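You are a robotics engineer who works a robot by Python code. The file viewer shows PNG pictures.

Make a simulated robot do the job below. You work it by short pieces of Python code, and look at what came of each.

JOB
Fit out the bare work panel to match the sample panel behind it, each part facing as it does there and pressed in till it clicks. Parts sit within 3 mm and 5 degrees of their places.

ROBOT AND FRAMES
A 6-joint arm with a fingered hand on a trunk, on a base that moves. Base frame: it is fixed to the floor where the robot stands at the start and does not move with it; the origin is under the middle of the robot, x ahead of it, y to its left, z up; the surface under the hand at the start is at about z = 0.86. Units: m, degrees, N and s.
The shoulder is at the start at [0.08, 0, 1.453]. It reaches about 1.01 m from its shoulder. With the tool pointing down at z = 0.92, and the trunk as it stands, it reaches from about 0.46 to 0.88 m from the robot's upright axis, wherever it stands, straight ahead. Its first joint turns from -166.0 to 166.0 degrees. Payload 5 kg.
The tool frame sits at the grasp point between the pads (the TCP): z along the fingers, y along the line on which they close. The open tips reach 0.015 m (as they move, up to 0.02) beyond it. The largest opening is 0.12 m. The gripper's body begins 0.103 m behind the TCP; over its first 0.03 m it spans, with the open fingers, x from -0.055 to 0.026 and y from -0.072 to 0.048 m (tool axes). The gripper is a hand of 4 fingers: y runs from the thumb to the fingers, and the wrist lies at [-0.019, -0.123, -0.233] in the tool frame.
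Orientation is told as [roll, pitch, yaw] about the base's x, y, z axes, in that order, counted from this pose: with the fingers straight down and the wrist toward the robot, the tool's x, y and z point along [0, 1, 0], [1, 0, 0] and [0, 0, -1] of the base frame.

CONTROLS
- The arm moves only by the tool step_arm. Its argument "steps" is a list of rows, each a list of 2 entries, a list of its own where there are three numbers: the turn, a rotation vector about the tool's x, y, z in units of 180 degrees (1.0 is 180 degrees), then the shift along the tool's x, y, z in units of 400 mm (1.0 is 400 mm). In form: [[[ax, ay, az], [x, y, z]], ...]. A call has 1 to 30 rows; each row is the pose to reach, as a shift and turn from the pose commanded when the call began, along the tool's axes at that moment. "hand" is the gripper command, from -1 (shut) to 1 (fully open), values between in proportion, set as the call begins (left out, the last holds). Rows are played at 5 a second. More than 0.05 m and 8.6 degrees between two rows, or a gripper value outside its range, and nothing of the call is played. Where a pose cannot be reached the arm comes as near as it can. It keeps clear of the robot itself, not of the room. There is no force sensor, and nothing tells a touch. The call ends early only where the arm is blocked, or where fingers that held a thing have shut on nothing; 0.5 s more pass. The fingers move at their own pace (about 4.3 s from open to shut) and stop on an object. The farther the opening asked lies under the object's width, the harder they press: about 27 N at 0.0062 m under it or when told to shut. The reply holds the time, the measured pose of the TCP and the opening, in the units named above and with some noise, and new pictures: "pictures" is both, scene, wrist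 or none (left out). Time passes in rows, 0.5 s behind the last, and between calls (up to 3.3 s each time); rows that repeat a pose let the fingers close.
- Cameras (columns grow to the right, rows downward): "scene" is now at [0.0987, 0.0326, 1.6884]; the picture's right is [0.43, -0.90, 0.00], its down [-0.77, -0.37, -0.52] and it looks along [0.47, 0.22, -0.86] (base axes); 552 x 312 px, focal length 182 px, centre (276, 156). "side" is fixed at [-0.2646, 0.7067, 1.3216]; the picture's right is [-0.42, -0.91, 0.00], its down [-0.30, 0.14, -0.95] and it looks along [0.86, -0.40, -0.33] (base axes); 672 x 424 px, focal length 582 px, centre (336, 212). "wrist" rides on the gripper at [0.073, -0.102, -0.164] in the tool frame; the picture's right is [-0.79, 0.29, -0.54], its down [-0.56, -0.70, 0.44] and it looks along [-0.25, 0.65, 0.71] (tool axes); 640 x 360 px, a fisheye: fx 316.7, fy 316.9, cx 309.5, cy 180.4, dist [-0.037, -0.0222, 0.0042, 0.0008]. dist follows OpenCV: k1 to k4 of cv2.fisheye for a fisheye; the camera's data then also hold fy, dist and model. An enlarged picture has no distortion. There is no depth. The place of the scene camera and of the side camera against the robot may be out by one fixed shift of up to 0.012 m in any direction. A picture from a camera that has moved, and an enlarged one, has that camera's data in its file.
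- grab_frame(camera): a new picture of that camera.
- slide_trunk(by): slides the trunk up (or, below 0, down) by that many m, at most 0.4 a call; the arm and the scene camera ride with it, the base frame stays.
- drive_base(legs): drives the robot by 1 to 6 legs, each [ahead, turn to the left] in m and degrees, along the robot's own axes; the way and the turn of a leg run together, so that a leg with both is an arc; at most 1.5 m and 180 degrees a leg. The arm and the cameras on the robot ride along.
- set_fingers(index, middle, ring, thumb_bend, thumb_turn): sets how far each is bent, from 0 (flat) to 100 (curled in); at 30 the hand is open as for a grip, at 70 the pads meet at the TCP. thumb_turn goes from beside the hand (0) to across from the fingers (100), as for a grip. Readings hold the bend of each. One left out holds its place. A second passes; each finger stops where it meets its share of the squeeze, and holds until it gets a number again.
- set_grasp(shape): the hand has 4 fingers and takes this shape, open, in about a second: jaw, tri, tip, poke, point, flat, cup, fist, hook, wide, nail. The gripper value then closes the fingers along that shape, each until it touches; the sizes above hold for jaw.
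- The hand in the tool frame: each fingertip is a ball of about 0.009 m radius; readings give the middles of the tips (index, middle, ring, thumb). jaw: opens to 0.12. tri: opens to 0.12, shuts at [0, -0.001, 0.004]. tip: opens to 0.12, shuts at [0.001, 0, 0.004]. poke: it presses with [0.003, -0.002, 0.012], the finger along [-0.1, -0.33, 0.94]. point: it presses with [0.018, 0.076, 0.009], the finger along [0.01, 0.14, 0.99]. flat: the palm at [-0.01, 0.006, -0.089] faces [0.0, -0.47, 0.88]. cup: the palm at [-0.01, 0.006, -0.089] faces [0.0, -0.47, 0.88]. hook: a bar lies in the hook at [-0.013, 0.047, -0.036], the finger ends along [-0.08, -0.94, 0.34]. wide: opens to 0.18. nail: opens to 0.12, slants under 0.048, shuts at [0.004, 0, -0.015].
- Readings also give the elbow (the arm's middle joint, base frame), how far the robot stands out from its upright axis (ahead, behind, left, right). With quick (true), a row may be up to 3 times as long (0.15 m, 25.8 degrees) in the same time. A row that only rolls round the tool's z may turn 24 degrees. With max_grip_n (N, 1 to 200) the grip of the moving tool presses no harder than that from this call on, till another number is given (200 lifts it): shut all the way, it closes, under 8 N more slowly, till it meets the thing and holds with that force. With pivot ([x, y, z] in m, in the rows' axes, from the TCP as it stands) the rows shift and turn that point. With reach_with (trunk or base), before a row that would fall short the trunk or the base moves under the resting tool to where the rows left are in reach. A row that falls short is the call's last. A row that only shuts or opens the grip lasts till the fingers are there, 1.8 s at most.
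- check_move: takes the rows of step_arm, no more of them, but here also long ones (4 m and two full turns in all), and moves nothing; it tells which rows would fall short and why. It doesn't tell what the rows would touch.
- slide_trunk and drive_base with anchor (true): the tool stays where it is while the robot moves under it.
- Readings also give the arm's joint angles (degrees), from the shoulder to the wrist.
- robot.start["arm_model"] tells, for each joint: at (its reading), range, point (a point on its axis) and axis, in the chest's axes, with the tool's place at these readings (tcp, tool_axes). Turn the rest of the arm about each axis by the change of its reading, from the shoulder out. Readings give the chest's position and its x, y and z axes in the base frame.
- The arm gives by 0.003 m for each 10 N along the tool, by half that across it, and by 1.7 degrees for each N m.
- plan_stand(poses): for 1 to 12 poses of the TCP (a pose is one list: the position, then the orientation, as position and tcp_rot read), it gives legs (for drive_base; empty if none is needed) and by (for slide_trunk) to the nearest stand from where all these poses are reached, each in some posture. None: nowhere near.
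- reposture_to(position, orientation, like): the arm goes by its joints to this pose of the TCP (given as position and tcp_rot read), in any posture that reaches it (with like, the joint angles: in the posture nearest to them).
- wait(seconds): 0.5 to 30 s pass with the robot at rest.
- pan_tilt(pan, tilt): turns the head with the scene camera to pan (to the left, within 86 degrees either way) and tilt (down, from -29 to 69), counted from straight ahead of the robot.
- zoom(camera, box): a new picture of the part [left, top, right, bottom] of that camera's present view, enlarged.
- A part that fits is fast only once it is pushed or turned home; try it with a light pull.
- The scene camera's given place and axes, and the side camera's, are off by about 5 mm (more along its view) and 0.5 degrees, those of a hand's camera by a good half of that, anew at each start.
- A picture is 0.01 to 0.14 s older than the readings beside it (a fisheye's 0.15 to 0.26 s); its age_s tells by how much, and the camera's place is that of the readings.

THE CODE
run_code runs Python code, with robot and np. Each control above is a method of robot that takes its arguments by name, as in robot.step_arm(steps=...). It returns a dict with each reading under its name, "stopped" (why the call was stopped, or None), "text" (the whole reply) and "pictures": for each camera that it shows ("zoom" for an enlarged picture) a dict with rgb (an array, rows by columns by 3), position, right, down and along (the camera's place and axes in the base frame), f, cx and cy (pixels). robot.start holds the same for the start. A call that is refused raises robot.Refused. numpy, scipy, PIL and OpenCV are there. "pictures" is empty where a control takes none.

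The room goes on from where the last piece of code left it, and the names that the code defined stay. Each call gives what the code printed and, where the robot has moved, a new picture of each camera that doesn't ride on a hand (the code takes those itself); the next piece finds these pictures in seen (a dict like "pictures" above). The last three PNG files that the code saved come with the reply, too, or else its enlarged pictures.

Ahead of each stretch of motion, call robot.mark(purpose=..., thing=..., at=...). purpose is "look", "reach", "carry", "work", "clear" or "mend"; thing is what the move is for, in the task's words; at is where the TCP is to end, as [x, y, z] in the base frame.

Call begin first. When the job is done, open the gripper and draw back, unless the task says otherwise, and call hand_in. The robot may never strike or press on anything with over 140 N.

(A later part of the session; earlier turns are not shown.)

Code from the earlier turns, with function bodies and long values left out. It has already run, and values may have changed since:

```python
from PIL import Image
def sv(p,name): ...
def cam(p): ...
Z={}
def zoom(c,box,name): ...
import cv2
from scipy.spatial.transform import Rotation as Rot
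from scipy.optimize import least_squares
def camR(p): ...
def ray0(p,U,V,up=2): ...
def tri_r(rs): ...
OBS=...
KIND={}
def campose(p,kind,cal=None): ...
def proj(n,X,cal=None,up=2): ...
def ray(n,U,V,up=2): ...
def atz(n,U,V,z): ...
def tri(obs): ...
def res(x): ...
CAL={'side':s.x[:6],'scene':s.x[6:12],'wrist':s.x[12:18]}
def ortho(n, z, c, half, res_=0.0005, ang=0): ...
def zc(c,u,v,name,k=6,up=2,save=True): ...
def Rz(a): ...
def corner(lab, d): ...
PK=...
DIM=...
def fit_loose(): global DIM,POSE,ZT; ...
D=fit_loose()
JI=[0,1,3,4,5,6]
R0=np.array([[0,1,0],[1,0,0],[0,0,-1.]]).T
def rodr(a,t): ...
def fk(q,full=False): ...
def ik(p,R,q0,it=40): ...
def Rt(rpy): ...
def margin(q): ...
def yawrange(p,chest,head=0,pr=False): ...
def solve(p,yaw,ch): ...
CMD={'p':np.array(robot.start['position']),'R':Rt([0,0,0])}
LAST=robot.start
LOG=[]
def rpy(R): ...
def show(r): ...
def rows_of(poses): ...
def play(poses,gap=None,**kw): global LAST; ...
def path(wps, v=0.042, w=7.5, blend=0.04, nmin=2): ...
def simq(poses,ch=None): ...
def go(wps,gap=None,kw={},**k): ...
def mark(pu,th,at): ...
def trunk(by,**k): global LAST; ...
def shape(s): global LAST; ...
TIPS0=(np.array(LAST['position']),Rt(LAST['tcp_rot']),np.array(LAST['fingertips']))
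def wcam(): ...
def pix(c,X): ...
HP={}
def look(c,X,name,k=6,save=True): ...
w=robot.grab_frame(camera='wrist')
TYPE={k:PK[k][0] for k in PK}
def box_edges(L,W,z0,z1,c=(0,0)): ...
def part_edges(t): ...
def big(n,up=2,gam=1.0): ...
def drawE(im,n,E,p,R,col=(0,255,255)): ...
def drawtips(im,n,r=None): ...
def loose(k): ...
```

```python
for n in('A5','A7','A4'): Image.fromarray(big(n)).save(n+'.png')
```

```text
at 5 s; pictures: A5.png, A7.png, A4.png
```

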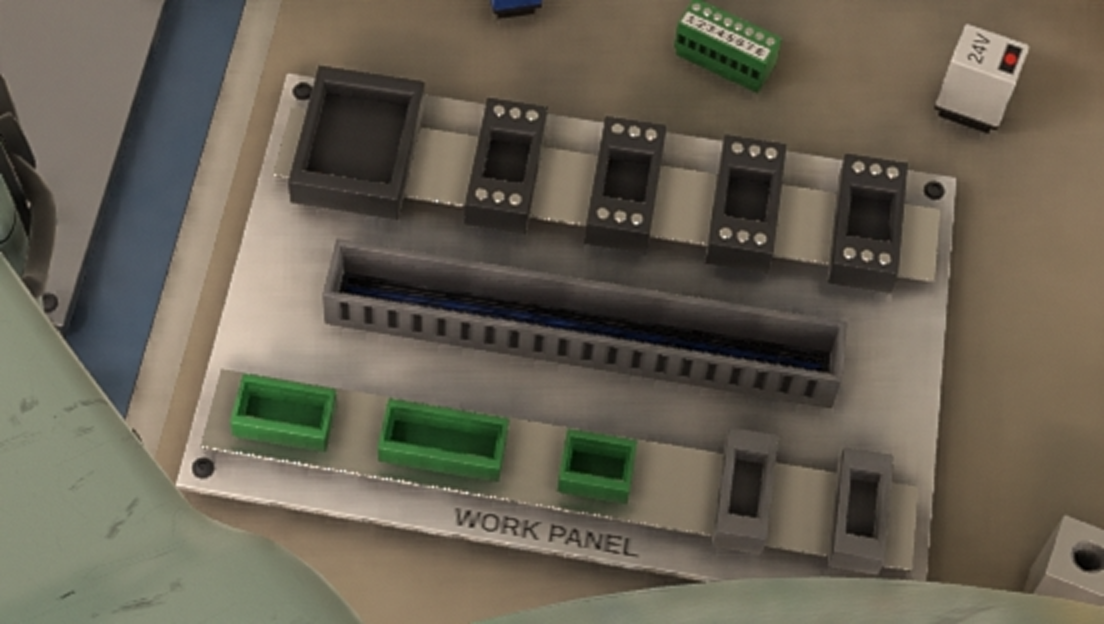

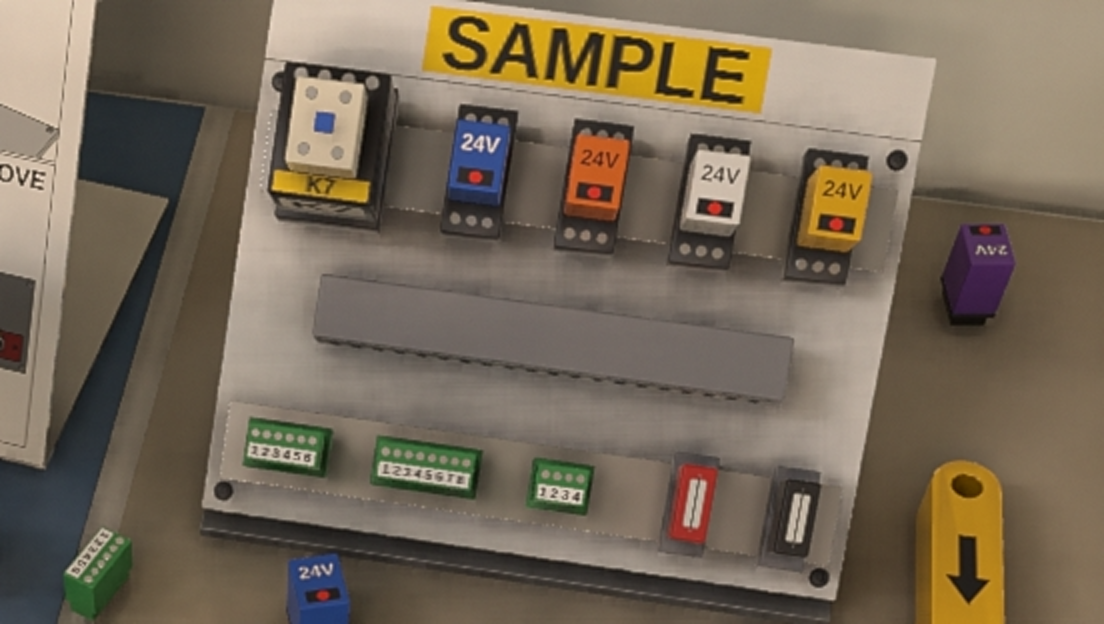

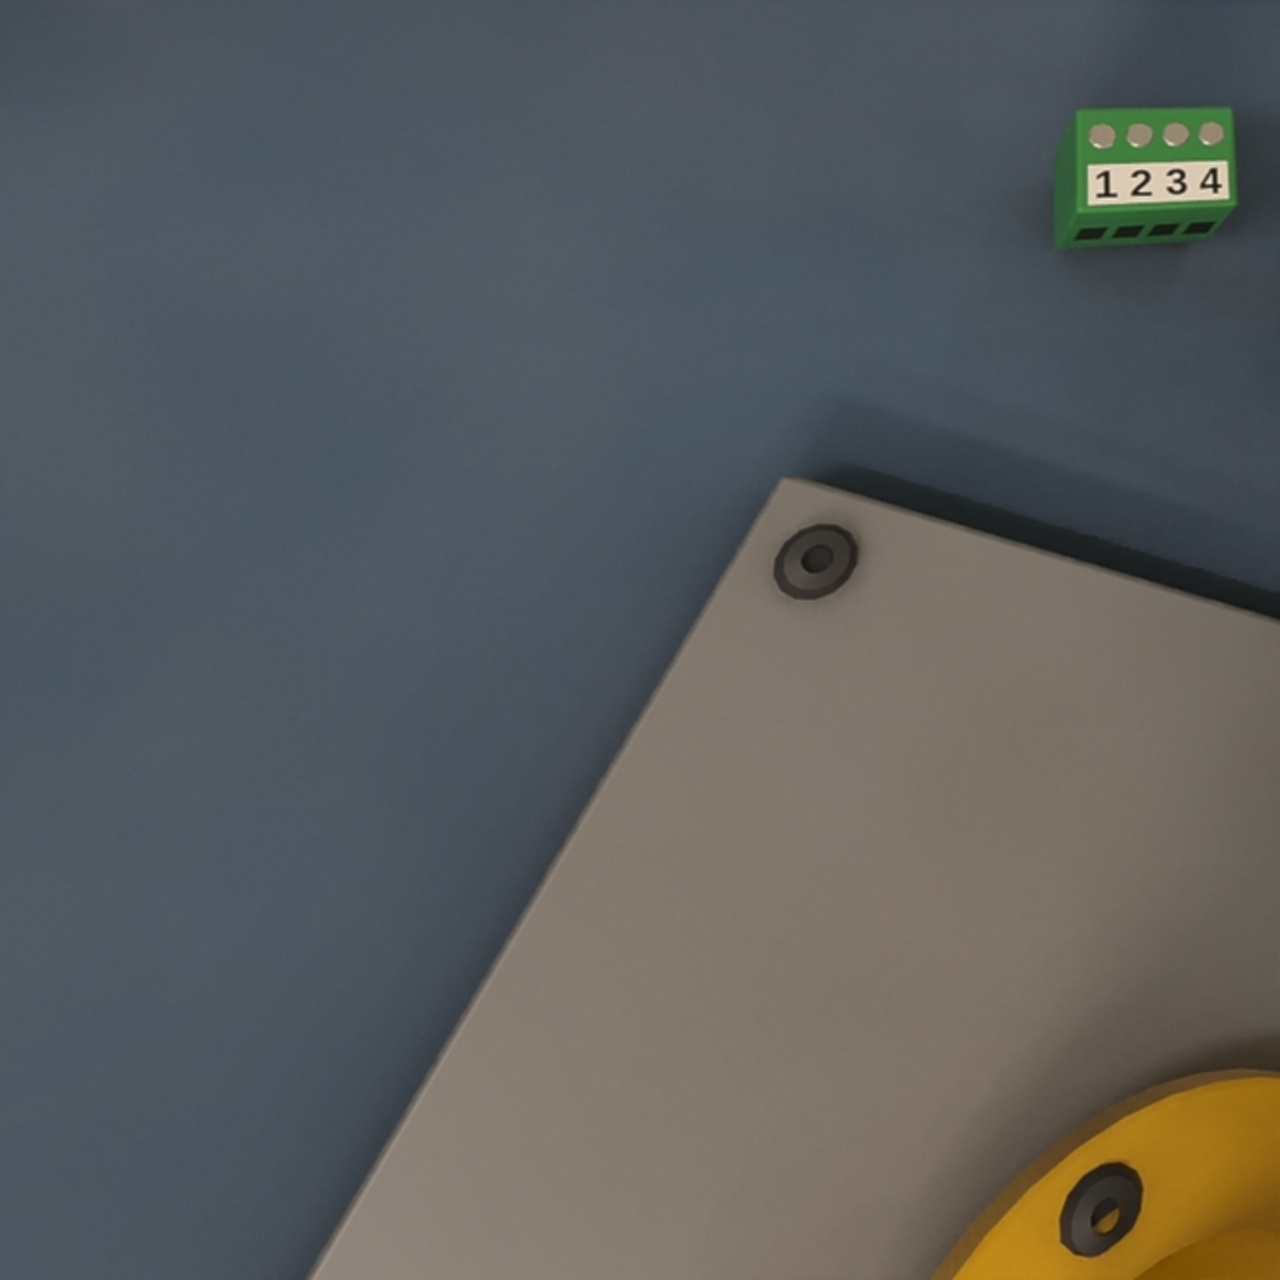

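```python
def addobs(n,d):
    for k,(u,v) in d.items(): OBS.setdefault(k,[]); OBS[k]=[o for o in OBS[k] if o[0]!=n]+[(n,u,v)]
addobs('A1',{'k1':(868,575),'k2':(849,629),'k3':(829,686),'g41':(150,407),'g44':(259,405),'kyFL':(642,401),'kyBL':(684,427),'kyBR':(578,651),'kyFR':(529,625),'bd1':(622,160)})
addobs('p1',{'k2':(909,136),'k3':(932,165),'g41':(108,555),'g44':(199,502),'kyFL':(520,172),'kyBL':(581,160),'kyBR':(662,281),'kyFR':(599,294),'bd1':(301,243)})
addobs('A3',{'tsc':(336,1097),'blue':(996,1106),'aux':(376,824)})
addobs('A5',{'s1b':(515,113),'s1f':(498,196),'s2b':(634,131),'s2f':(620,216),'s3b':(754,151),'s3f':(743,236),'s4b':(875,170),'s4f':(867,256),'white':(1011,59),'FL':(203,466),'BR':(934,189)})
addobs('t1',{'BR':(813,203)})
STOP={}
def stopid(n): return (KIND[n],)+tuple(np.round(Z[n]['position'],4)) if KIND[n]!='side' else None
TIPOBS=[]
def tipw(r,i): return np.array(r['position'])+Rt(r['tcp_rot'])@np.array(r['fingertips'][i])
TIPOBS+=[('A1',917,232,tipw(LAST,0)),('A1',1035,308,tipw(LAST,1)),('A2',550,255,tipw(LAST,0)),('A2',730,403,tipw(LAST,3))]
TIPOBS+=[('hand',u,v,TIPS0[0]+TIPS0[1]@TIPS0[2][i]) for u,v,i in((446,645,0),(513,644,1),(738,729,3))]
_RC={}
def campose(p,kind,cal=None,stop=None):
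    c=(cal or CAL)[kind]; key=(kind,)+tuple(np.round(p['position'],4))
    c=c+(STOP if stop is None else stop).get(key,0)
    k2=key+tuple(p['along'])+tuple(p['right'])
    if k2 not in _RC: _RC[k2]=camR(p)
    R=_RC[k2]; a=np.linalg.norm(c[3:])+1e-12
    return np.array(p['position'])+R@c[:3], R@rodr(c[3:]/a,a)
def BA(pr=True):
    global CAL,STOP,PT
    names=[k for k in OBS if len({stopid(o[0]) for o in OBS[k]})>1]
    X0=np.array([tri(OBS[k])[0] for k in names])
    byim={}
    for i,k in enumerate(names):
        for n,u,v in OBS[k]: byim.setdefault(n,[]).append((i,u+.5,v+.5))
    byim={n:np.array(v) for n,v in byim.items()}
    st=sorted({stopid(n) for n in byim}-{None}); ns=len(st)
    si=[i for i,k in enumerate(names) if k[0]=='s' and k[1].isdigit()]; ri=[names.index(k) for k in('blue','white','yellow','orange')]
    def un(x): return {'side':x[:6],'scene':x[6:12],'wrist':x[12:18]},{k:x[18+6*i:24+6*i] for i,k in enumerate(st)},x[18+6*ns:].reshape(-1,3)
    def pj(n,X,cal,stp):
        p=Z[n];o,R=campose(p,KIND[n],cal,stp);q=(np.atleast_2d(X)-o)@R
        return np.c_[p['f']*q[:,0]/q[:,2]+p['cx'],p['f']*q[:,1]/q[:,2]+p['cy']]*2,q[:,2]
    def res(x,pr=False):
        cal,stp,X=un(x); r=[]
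        for n,a in byim.items():
            e=(pj(n,X[a[:,0].astype(int)],cal,stp)[0]-a[:,1:]); r.append(e.ravel())
            if pr and np.abs(e).max()>2: print(n,{names[int(i)]:np.round(ee,1) for i,ee in zip(a[:,0],e) if np.abs(ee).max()>2})
        for n,u,v,P in TIPOBS:
            uv,d=pj(n,P,cal,stp); e=(uv[0]-[u,v])/2/Z[n]['f']*d[0]; r.append(e/0.002)
            if pr: print('tip',n,np.round(e*1000,1),end='; ')
        r.append((X[si,2]-X[si,2].mean())/0.0001); r.append((X[ri,2]-X[ri,2].mean())/0.0002)
        for k in st: r.append(stp[k]/np.r_[[0.0002]*3,[0.0007]*3])
        r.append(x[:12]/0.008); r.append(x[12:15]/0.002); r.append(x[15:18]/0.004)
        return np.concatenate(r)
    s=least_squares(res,np.r_[CAL['side'],CAL['scene'],CAL['wrist'],np.concatenate([STOP.get(k,np.zeros(6)) for k in st]),X0.ravel()],x_scale=0.001,loss='soft_l1',f_scale=2)
    CAL,STOP,X=un(s.x); PT=dict(zip(names,X)); res(s.x,pr); print()
    for k in CAL: print(k,CAL[k][:3]*1000,np.degrees(CAL[k][3:]))
    if pr:
        for k in st: print(k[0],STOP[k][:3]*1000,np.degrees(STOP[k][3:]))
    print('rms',np.sqrt(np.mean(s.fun**2)),'s1b',PT['s1b'],'s4b',PT['s4b'],np.linalg.norm(PT['s1b']-PT['s4b']))
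BA()
PK['K'][2].extend([('A1','tFL',639,390),('A1','tBL',899,551),('A1','tFR',516,632),('A1','bFR',420,693)])
PK['g4'][2].extend([('A1','tBL',124,382),('A1','tBR',281,379),('A1','tFR',285,477),('A1','tFL',123,484),('A1','bFL',103,521)])
D=fit_loose(); DIM.update(D)
```

```text
tip A1 [-1.1  0.1]; tip A1 [-0.4  1.2]; tip A2 [-0.6  0.1]; tip A2 [-0.5 -2.7]; tip hand [-0.2  1.6]; tip hand [-0.4  1. ]; tip hand [-0.1  0. ]; 
side [-1.9173  9.5203  2.9658] [-0.0563 -0.158  -0.2597]
scene [1.4174 8.6121 4.6334] [-0.0908  0.3643  0.2307]
wrist [-2.2998 -1.1128  0.1211] [-0.2751  0.0497 -0.032 ]
scene [ 0.0117 -0.0111  0.0126] [0.0102 0.006  0.0013]
scene [-0.0108  0.0158 -0.0098] [-0.0109 -0.0034  0.0004]
wrist [-0.0129  0.0357  0.0858] [-0.0003  0.0007 -0.0033]
wrist [-0.0071 -0.0466 -0.0845] [-0.007   0.0008  0.0023]
rms 0.38716041654949257 s1b [0.577  0.2111 0.8864] s4b [0.6143 0.0651 0.8864] 0.1506638227434392
blue [ 0.6558  0.2463 35.7036] [ 2  1  0 -1  0  3 -2  1  0 -2  1  0 -1  0  0  1  1 -1 -1  0 -1  0  1 -2  0 -2]
white [ 0.6839  0.0391 88.4066] [-8  1  3  5  3 -4  0 -2  3  2 -3  1  2 -1  2  3]
yellow [ 0.671  -0.1773 23.2178] [ 2 -1 -1  0  2  2 -2  1 -1  1  0 -1  0  4  2  0  0  0  1  0  2 -2]
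orange [  0.6082   0.5096 168.2192] [-1 -1  1 -2  0  1 -1  0  2 -2 -2 -1 -1  1 -1  0 -1 -2]
aux [ 0.6213  0.4097 14.2191] [ 0  0 -1 -1  1  1  0 -1  1 -1  0  1  0  0 -1 -1 -1  0 -1  3  2  0  0  0  0  1  1  2]
K [  0.5917   0.5909 -84.2158] [ 1  1 -3  0  1  2 -2 -2  2  0  0  0  0 -1  0  0  1 -2  2 -2  1 -1 -1  3  1 -3  0  2  0 -1  0  2  0  2  0  0]
g4 [ 0.5747  0.6676 39.919 ] [-3 -3 -2  1  0  0  1  0  2 -1 -1  1  1  0  1 -3  0  1  1 -3  0  1  0  0  1 -1  0  2 -1  0 -2  1 -2  1  1  1 -1 -1]
g6 [  0.6389   0.3468 -95.9231] [ 0 -1 -2 -3 -2  1  1  1  1  0  0  0 -1  1 -1  0 -1 -2  0  8  3  3  1 -2]
g8 [ 0.6615  0.1458 -5.4603] [ 1 -2  1  0  2  2 -1 -1  1  1  1  0  0  0  0  0 -1  0 -1 -2  0  1  0  0]
red [ 0.7407 -0.1045 99.7786] [ 5 -2 -1 -2  2  2 -1  3  1 -2 -2 -1 -1  2  0 -2 -2 -2 -1  2  0 -1 -1  3]
black [  0.3866   0.3388 113.4961] [-1  0  1  0  0 -1  0  0 -2  2  1  1  0 -3  0  0  1  0  0  0]
0.8524839509520313
relay [27.818  21.7564 42.8657 22.6434 17.3418  7.7371]
aux [33.3721 27.5148 27.6627 22.0493 17.8814  6.5618]
K [53.2644 43.9408 50.2422 43.8415 38.4866  7.2376]
g4 [15.7177 22.0337 25.5932 12.5015 20.0539  7.2874]
g6 [15.3294 32.5461 26.1488 11.7674 31.8135  7.6331]
g8 [15.4828 42.5272 25.5812 13.3352 39.8535  7.2793]
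fuse [31.3727 13.7911 30.5793 25.7649 11.0272  7.6547]
at 5 s; pictures: none, as the robot has not moved
```

```python
def here(): return [(CMD['p'].copy(),CMD['R'].copy())]
g=[.5917,.5912,.894]
go([(g,5.8)],v=0.025)
play(here(),gap=0)
look('wrist',[.592,.591,.885],'B1',k=3,save=False)
look('side',[.592,.591,.89],'B2',k=6,save=False)
for n in('B1','B2'):
    im=big(n,gam=.7); drawE(im,n,part_edges('K'),*loose('K')); drawtips(im,n); Image.fromarray(im).save(n+'.png')
```

```text
t 6.4 pos [0.592, 0.5899, 0.8942] rot [-0.1, -0.1, 5.8] err [ 0.3 -1.3  0.2] gap 0.066 stop None chest 1.4185
   tips [[0.0113, 0.0423, 0.0051], [-0.0125, 0.0423, 0.0046], [-0.0325, -0.0077, -0.0651], [-0.0002, -0.043, 0.0029]] q [-55.0, 53.2, 0.0, 30.1, -31.5, -61.1, 59.3]
t 8.3 pos [0.592, 0.59, 0.8939] rot [-0.1, -0.1, 5.8] err [ 0.3 -1.2 -0.1] gap 0.0368 stop None chest 1.4185
   tips [[0.0107, 0.027, 0.005], [-0.0123, 0.028, 0.0039], [-0.0331, -0.0073, -0.0726], [-0.0001, -0.0304, 0.0038]] q [-55.0, 53.1, 0.0, 30.2, -31.5, -61.1, 59.4]
at 8 s; pictures: scene, side, B1.png, B2.png
```

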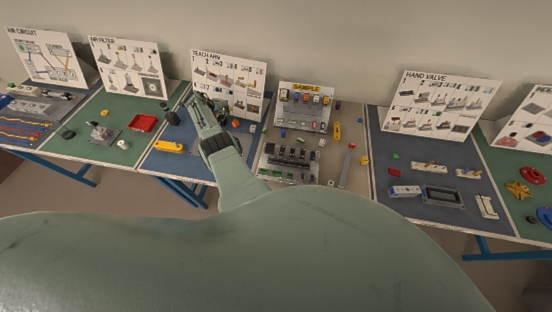

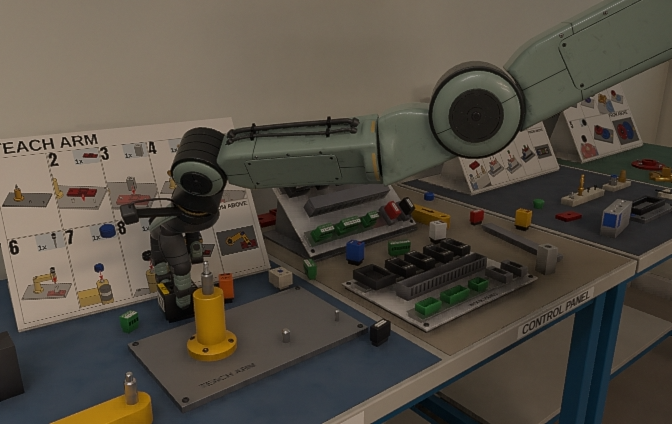

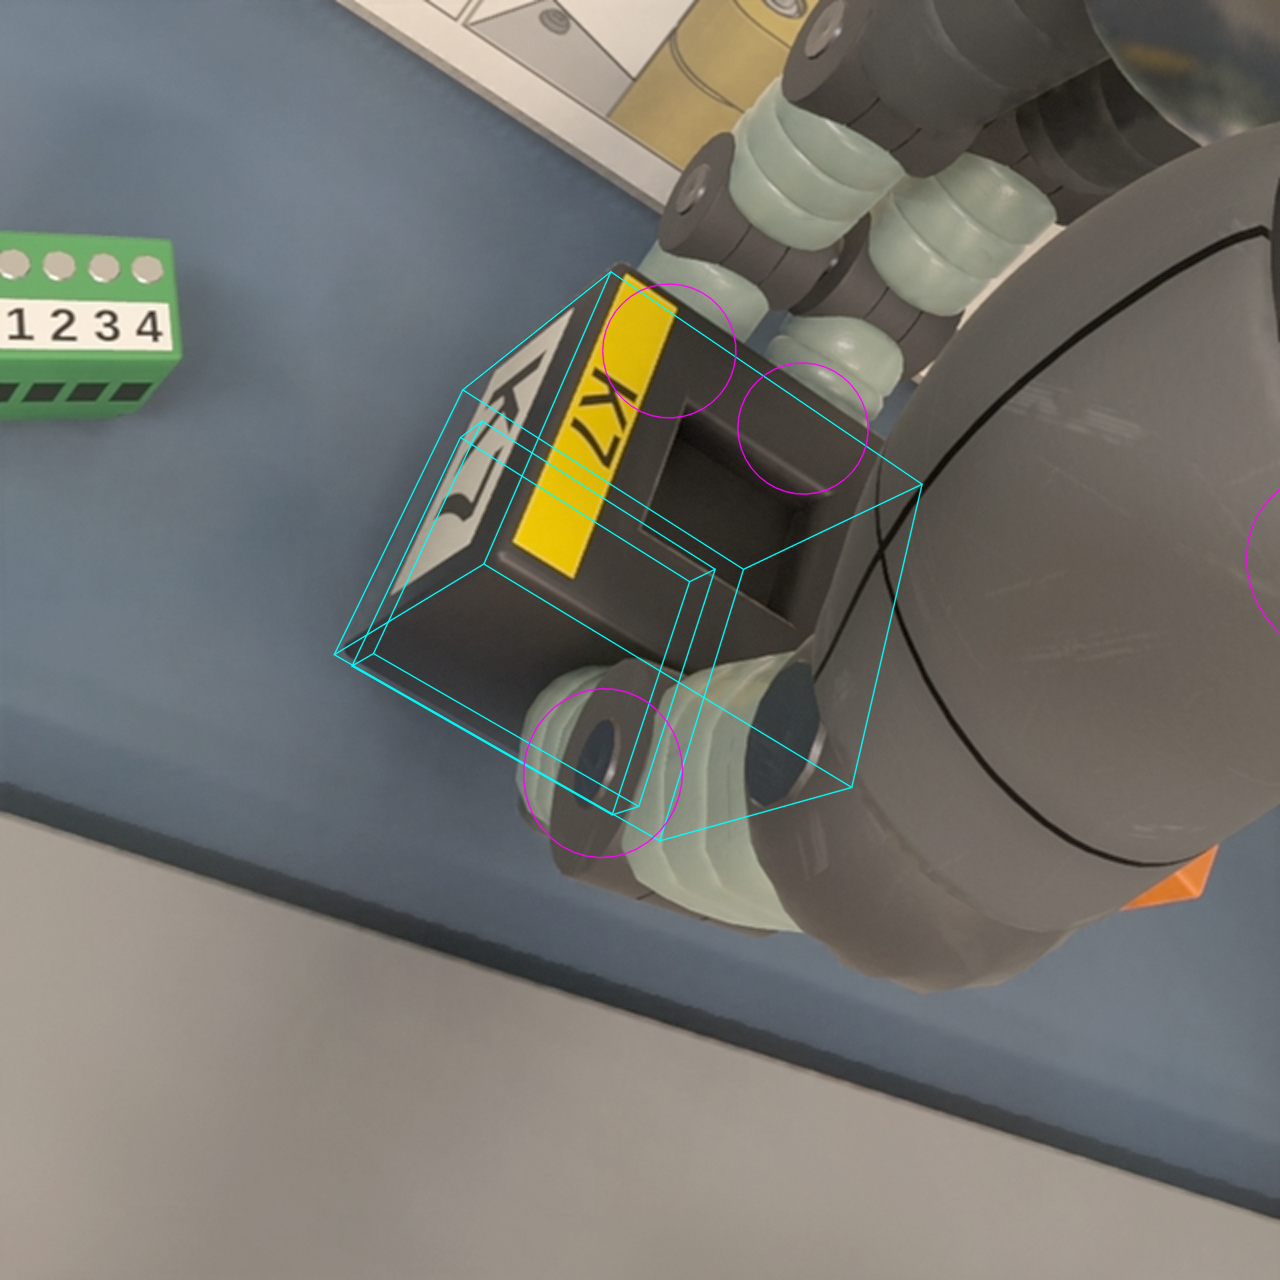

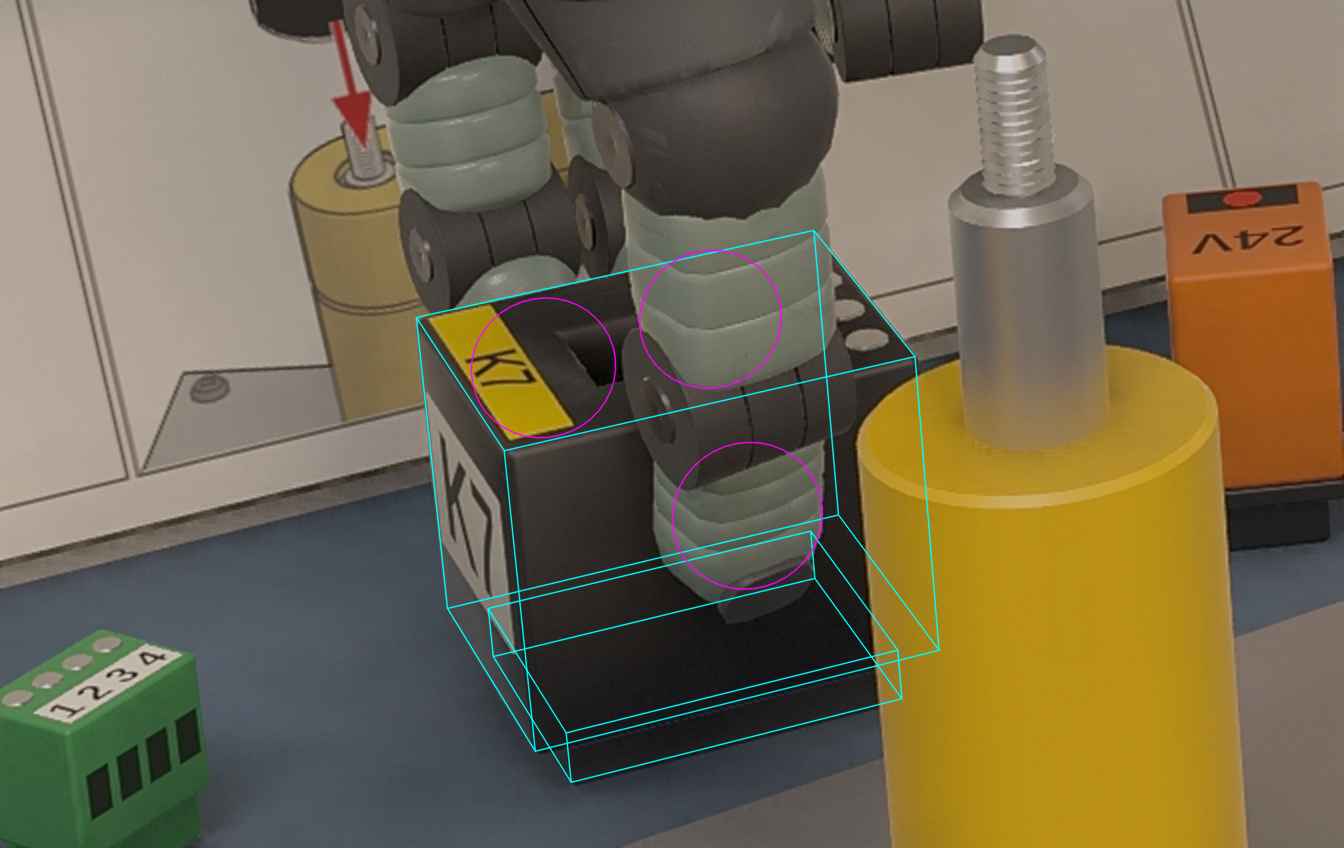

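```python
addobs('B1',{'g41':(13,264),'g44':(147,269),'bd1':(554,17)})
SK={
'K':[('w1','FL',508,505),('w1','BL',226,368),('w1','BR',462,286),('w1','FR',743,420),('ra','BL',567,310),('ra','BR',884,387),('ra','FR',752,822),('ra','FL',392,760)],
'g6':[('w2','FL',497,526),('r1','FL',284,1129),('w2','BL',372,465),('r1','BL',333,997),('w2','BR',568,382),('r1','BR',514,1003),('w2','FR',692,441),('r1','FR',474,1131)],
'g8':[('w2','FL',798,393),('r1','FL',574,1132),('w2','BL',673,336),('r1','BL',608,1008),('w2','BR',904,239),('r1','BR',801,1015),('w2','FR',1028,293),('r1','FR',778,1134)],
'g4':[('w2','FL',1134,247),('r1','FL',866,1134),('w2','BL',1009,195),('r1','BL',887,1019),('w2','BR',1133,143),('r1','BR',983,1023),('w2','FR',1256,193),('r1','FR',969,1135)],
'cover':[('w1','FL',890,582),('w1','BL',752,516),('w3','FR',701,324),('w3','BR',563,272),('ra','BL',527,989),('ra','FL',448,1228),('r1','FR',1237,879),('A5','BL',338,240),('A5','BR',847,321)],
'red':[('w3','FL',928,559),('r1','FL',1083,1192),('w3','BL',680,461),('w3','BR',759,430),('r1','BR',1163,982),('w3','FR',1009,525),('r1','FR',1146,1191),('A5','BL',729,429),('A5','BR',778,434)],
'black':[('w3','FL',1110,480),('w3','BL',863,387),('w3','BR',939,357),('w3','FR',1188,448),('A5','BL',842,447),('A5','BR',892,452)],
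}
SO={'K':[.541,.267,.886,.06,.046],'g6':[.417,.238,.882,.022,.038],'g8':[.433,.176,.882,.022,.048],'g4':[.448,.118,.882,.022,.028],'cover':[.504,.148,.886,.026,.206],'red':[.462,.063,.884,.044,.02],'black':[.473,.02,.884,.044,.02]}
def fit_sockets(pr=True):
    global SOCK,PYAW,SO
    ks=list(SK)
    dots=np.array([PT['s%d%s'%(i,f)] for i in(1,2,3,4) for f in 'bf'])
    def res(x,pr=False):
        r=[];R=Rz(x[0]);S=dict(zip(ks,x[1:].reshape(-1,5)))
        for k in ks:
            s=S[k];rr=[]
            for n,l,u,v in SK[k]: rr+=list(proj(n,s[:3]+R@np.array([s[3]/2*(1 if l[0]=='B' else -1),s[4]/2*(1 if l[1]=='L' else -1),0]))[0]-[u+.5,v+.5])
            if pr: print(k,s,(s[:3]@R)[:2],np.round(rr).astype(int))
            r+=rr
        r+=list((S['red'][2:]-S['black'][2:])/0.0001)+[(S['g6'][2]-S['g8'][2])/0.0001,(S['g4'][2]-S['g8'][2])/0.0001]
        uu=np.array([(S[k][:3]@R)[0] for k in('g6','g8','g4','red','black')]); r+=list((uu-uu.mean())/0.0002)
        d=(dots@R)[:,0].reshape(4,2); r+=list(((d-d.mean(0))/0.0002).ravel())
        return np.array(r)
    s=least_squares(res,np.r_[14.5,np.concatenate([SO[k] for k in ks])],x_scale='jac',loss='soft_l1',f_scale=2); res(s.x,pr)
    PYAW=s.x[0]; SO=dict(zip(ks,s.x[1:].reshape(-1,5))); SOCK={k:SO[k][:3].copy() for k in ks}
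    for i,k in enumerate(('blue','orange','white','yellow')):
        SOCK[k]=np.r_[dots[2*i:2*i+2].mean(0)[:2],SOCK['K'][2]]
        if pr: print(k,SOCK[k],(SOCK[k]@Rz(PYAW))[:2],dots[2*i,2])
    print('yaw',PYAW)
fit_sockets()
h=np.r_[SOCK['K'][:2],0.94]
mark('carry','contactor K7',np.r_[h[:2],0.92])
go([([.59,.59,.968],5.8),([.56,.34,.968],85),(h,PYAW+90)],blend=0.045)
look('wrist',SOCK['K']+[0,0,.02],'C1',k=3,save=False)
look('side',SOCK['K']+[0,0,.02],'C2',k=6,save=False)
sv(wcam(),'w.png')
for n in('C1','C2'): Image.fromarray(big(n,gam=.7)).save(n+'.png')
```

```text
K [0.5409 0.267  0.8859 0.0599 0.0459] [0.5902 0.1244] [-2  3  0 -2 -2 -1  1  0 -1  1  0  1  0  0  3  1]
g6 [0.4157 0.238  0.8822 0.0219 0.0373] [0.4618 0.1274] [ 0  1  0  0  0 -1  1  0 -1 -1  0  2  1  1  0 -1]
g8 [0.4316 0.1766 0.8822 0.0219 0.0475] [0.4619 0.0639] [ 1  2 -1 -2  0 -1  0  0 -1 -1  1  2  1  1 -1 -3]
g4 [0.4465 0.1182 0.8822 0.0219 0.0274] [0.4619 0.0037] [ 1  1  0 -2  0 -1  0  1 -1 -2  0  2  2  1 -2 -3]
cover [0.5029 0.1485 0.886  0.0262 0.2069] [0.524 0.019] [-1  0  1  0  0  0  0  0  1  0 -1  1 -1 -2 -2 -1  1  2]
red [0.4608 0.0629 0.8844 0.0435 0.019 ] [ 0.462  -0.0534] [ 2  1 -3 -4  0  0  1 -3 -1  3  0  0 -4 -4  1 -1  1  2]
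black [0.4713 0.0206 0.8843 0.0435 0.019 ] [ 0.4617 -0.097 ] [ 1  1 -1 -1 -1 -2 -1  0  1  0  0  4]
blue [0.5566 0.2058 0.8859] [0.5902 0.0612] 0.8863679387739377
orange [0.569  0.1571 0.8859] [0.5902 0.011 ] 0.8863718796195326
white [0.5816 0.1085 0.8859] [ 0.5903 -0.0392] 0.8863901364784763
yellow [0.594  0.0599 0.8859] [ 0.5903 -0.0894] 0.8863721632503885
yaw 14.369929790587571
t 12.3 pos [0.5411, 0.2664, 0.9399] rot [-0.1, -0.1, 104.3] err [ 0.2 -0.6 -0.1] gap 0.0364 stop None chest 1.4185
   tips [[0.0107, 0.027, 0.005], [-0.0114, 0.027, 0.0035], [-0.0326, -0.0054, -0.0779], [-0.0001, -0.0304, 0.0038]] q [-16.5, 24.9, 0.0, 89.8, 39.2, -108.2, -72.9]
at 12 s; pictures: scene, side, w.png, C1.png, C2.png
```

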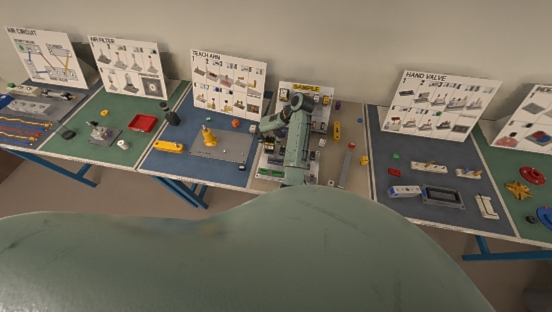

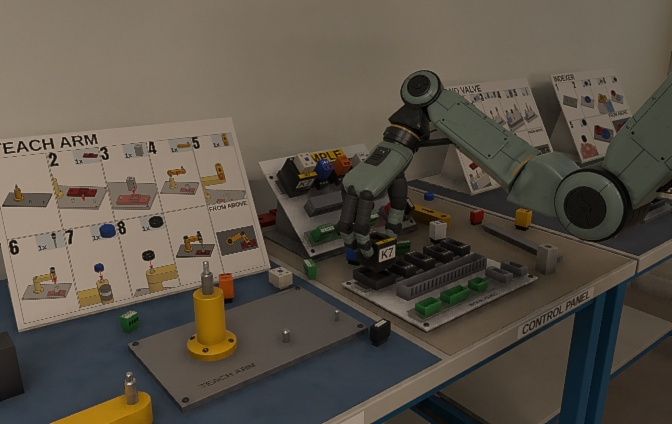

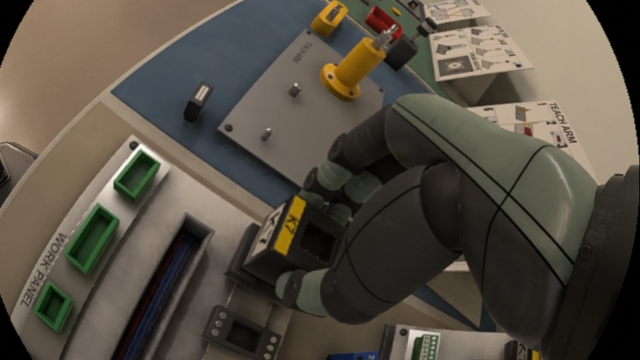

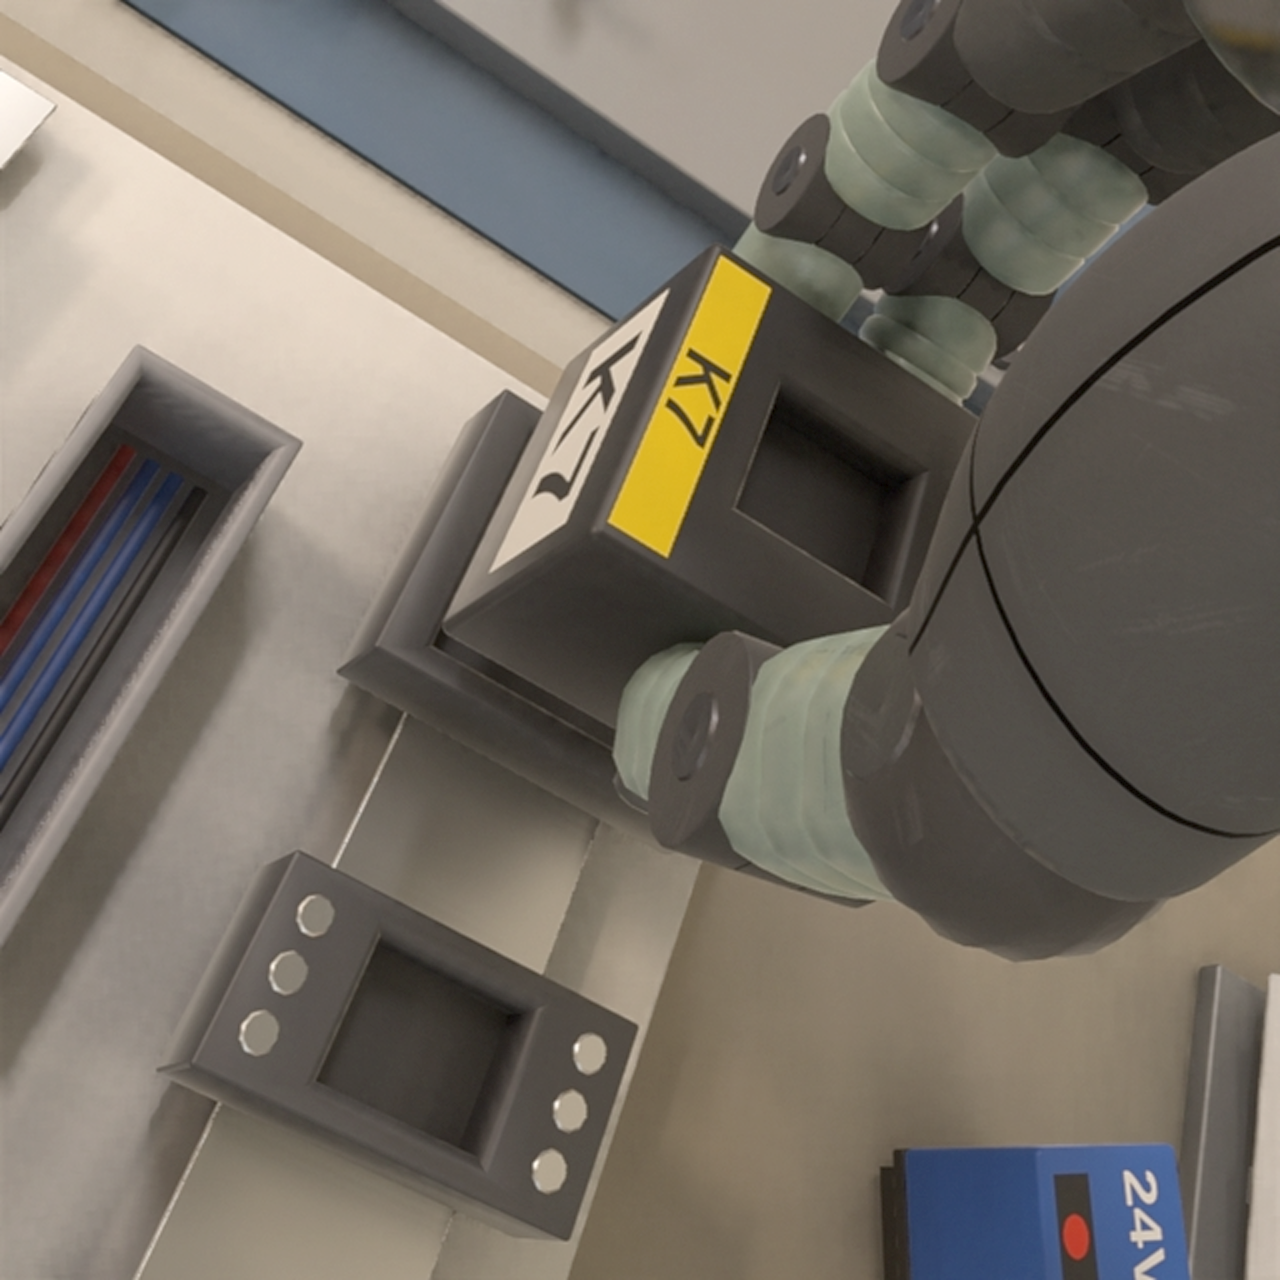

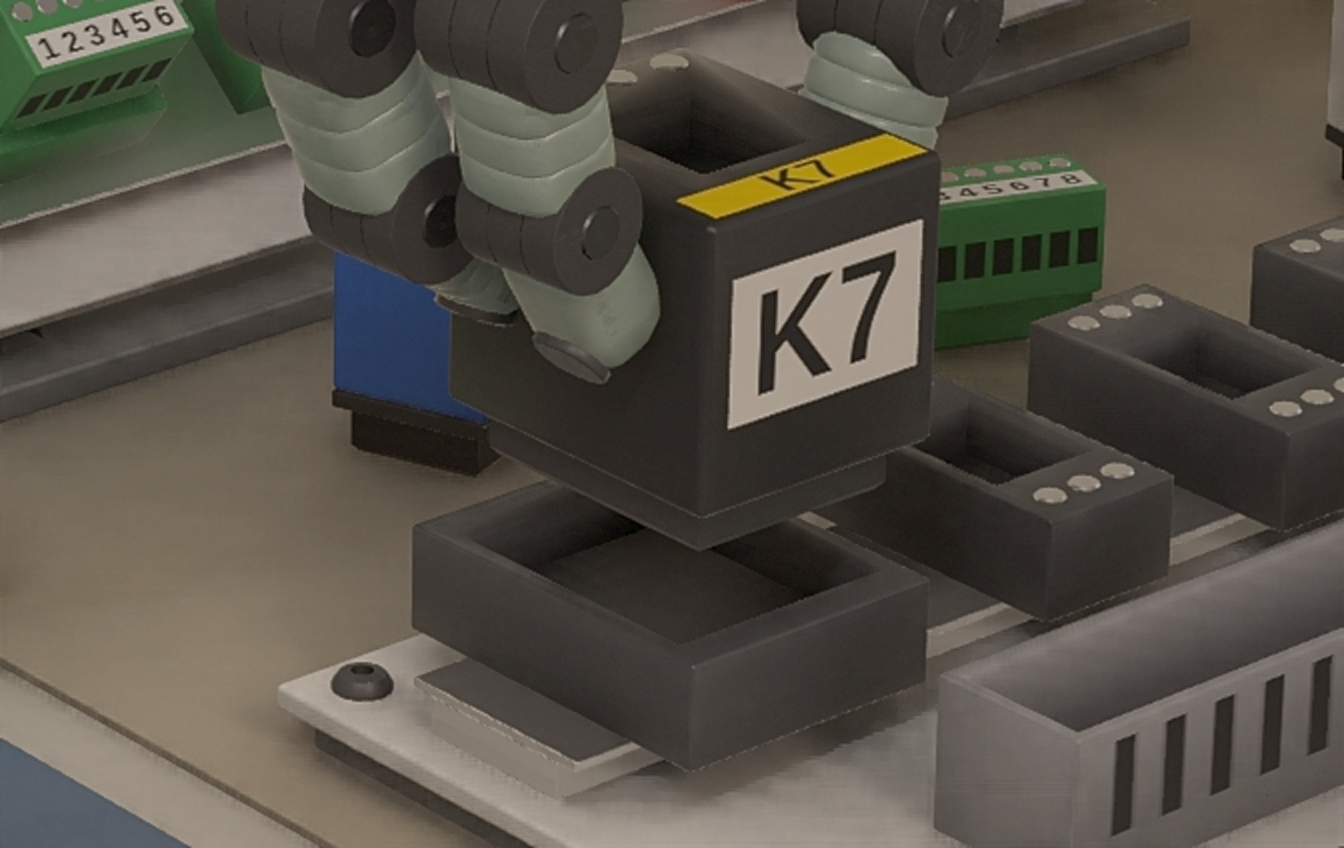

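```python
look('wrist',[.40,.29,.88],'C3',k=4)
look('wrist',[.44,.15,.88],'C4',k=5)
addobs('C1',{'s1b':(570,1111),'s1f':(288,973),'blue':(1076,1236)})
print(proj('C1',PT['s1b']),proj('C1',PT['s1f']),proj('C3',PT['FL']))
```

```text
[[ 571.1979 1095.5289]] [[290.8398 958.2394]] [[521.7712 807.1283]]
at 12 s; pictures: C3.png, C4.png
```

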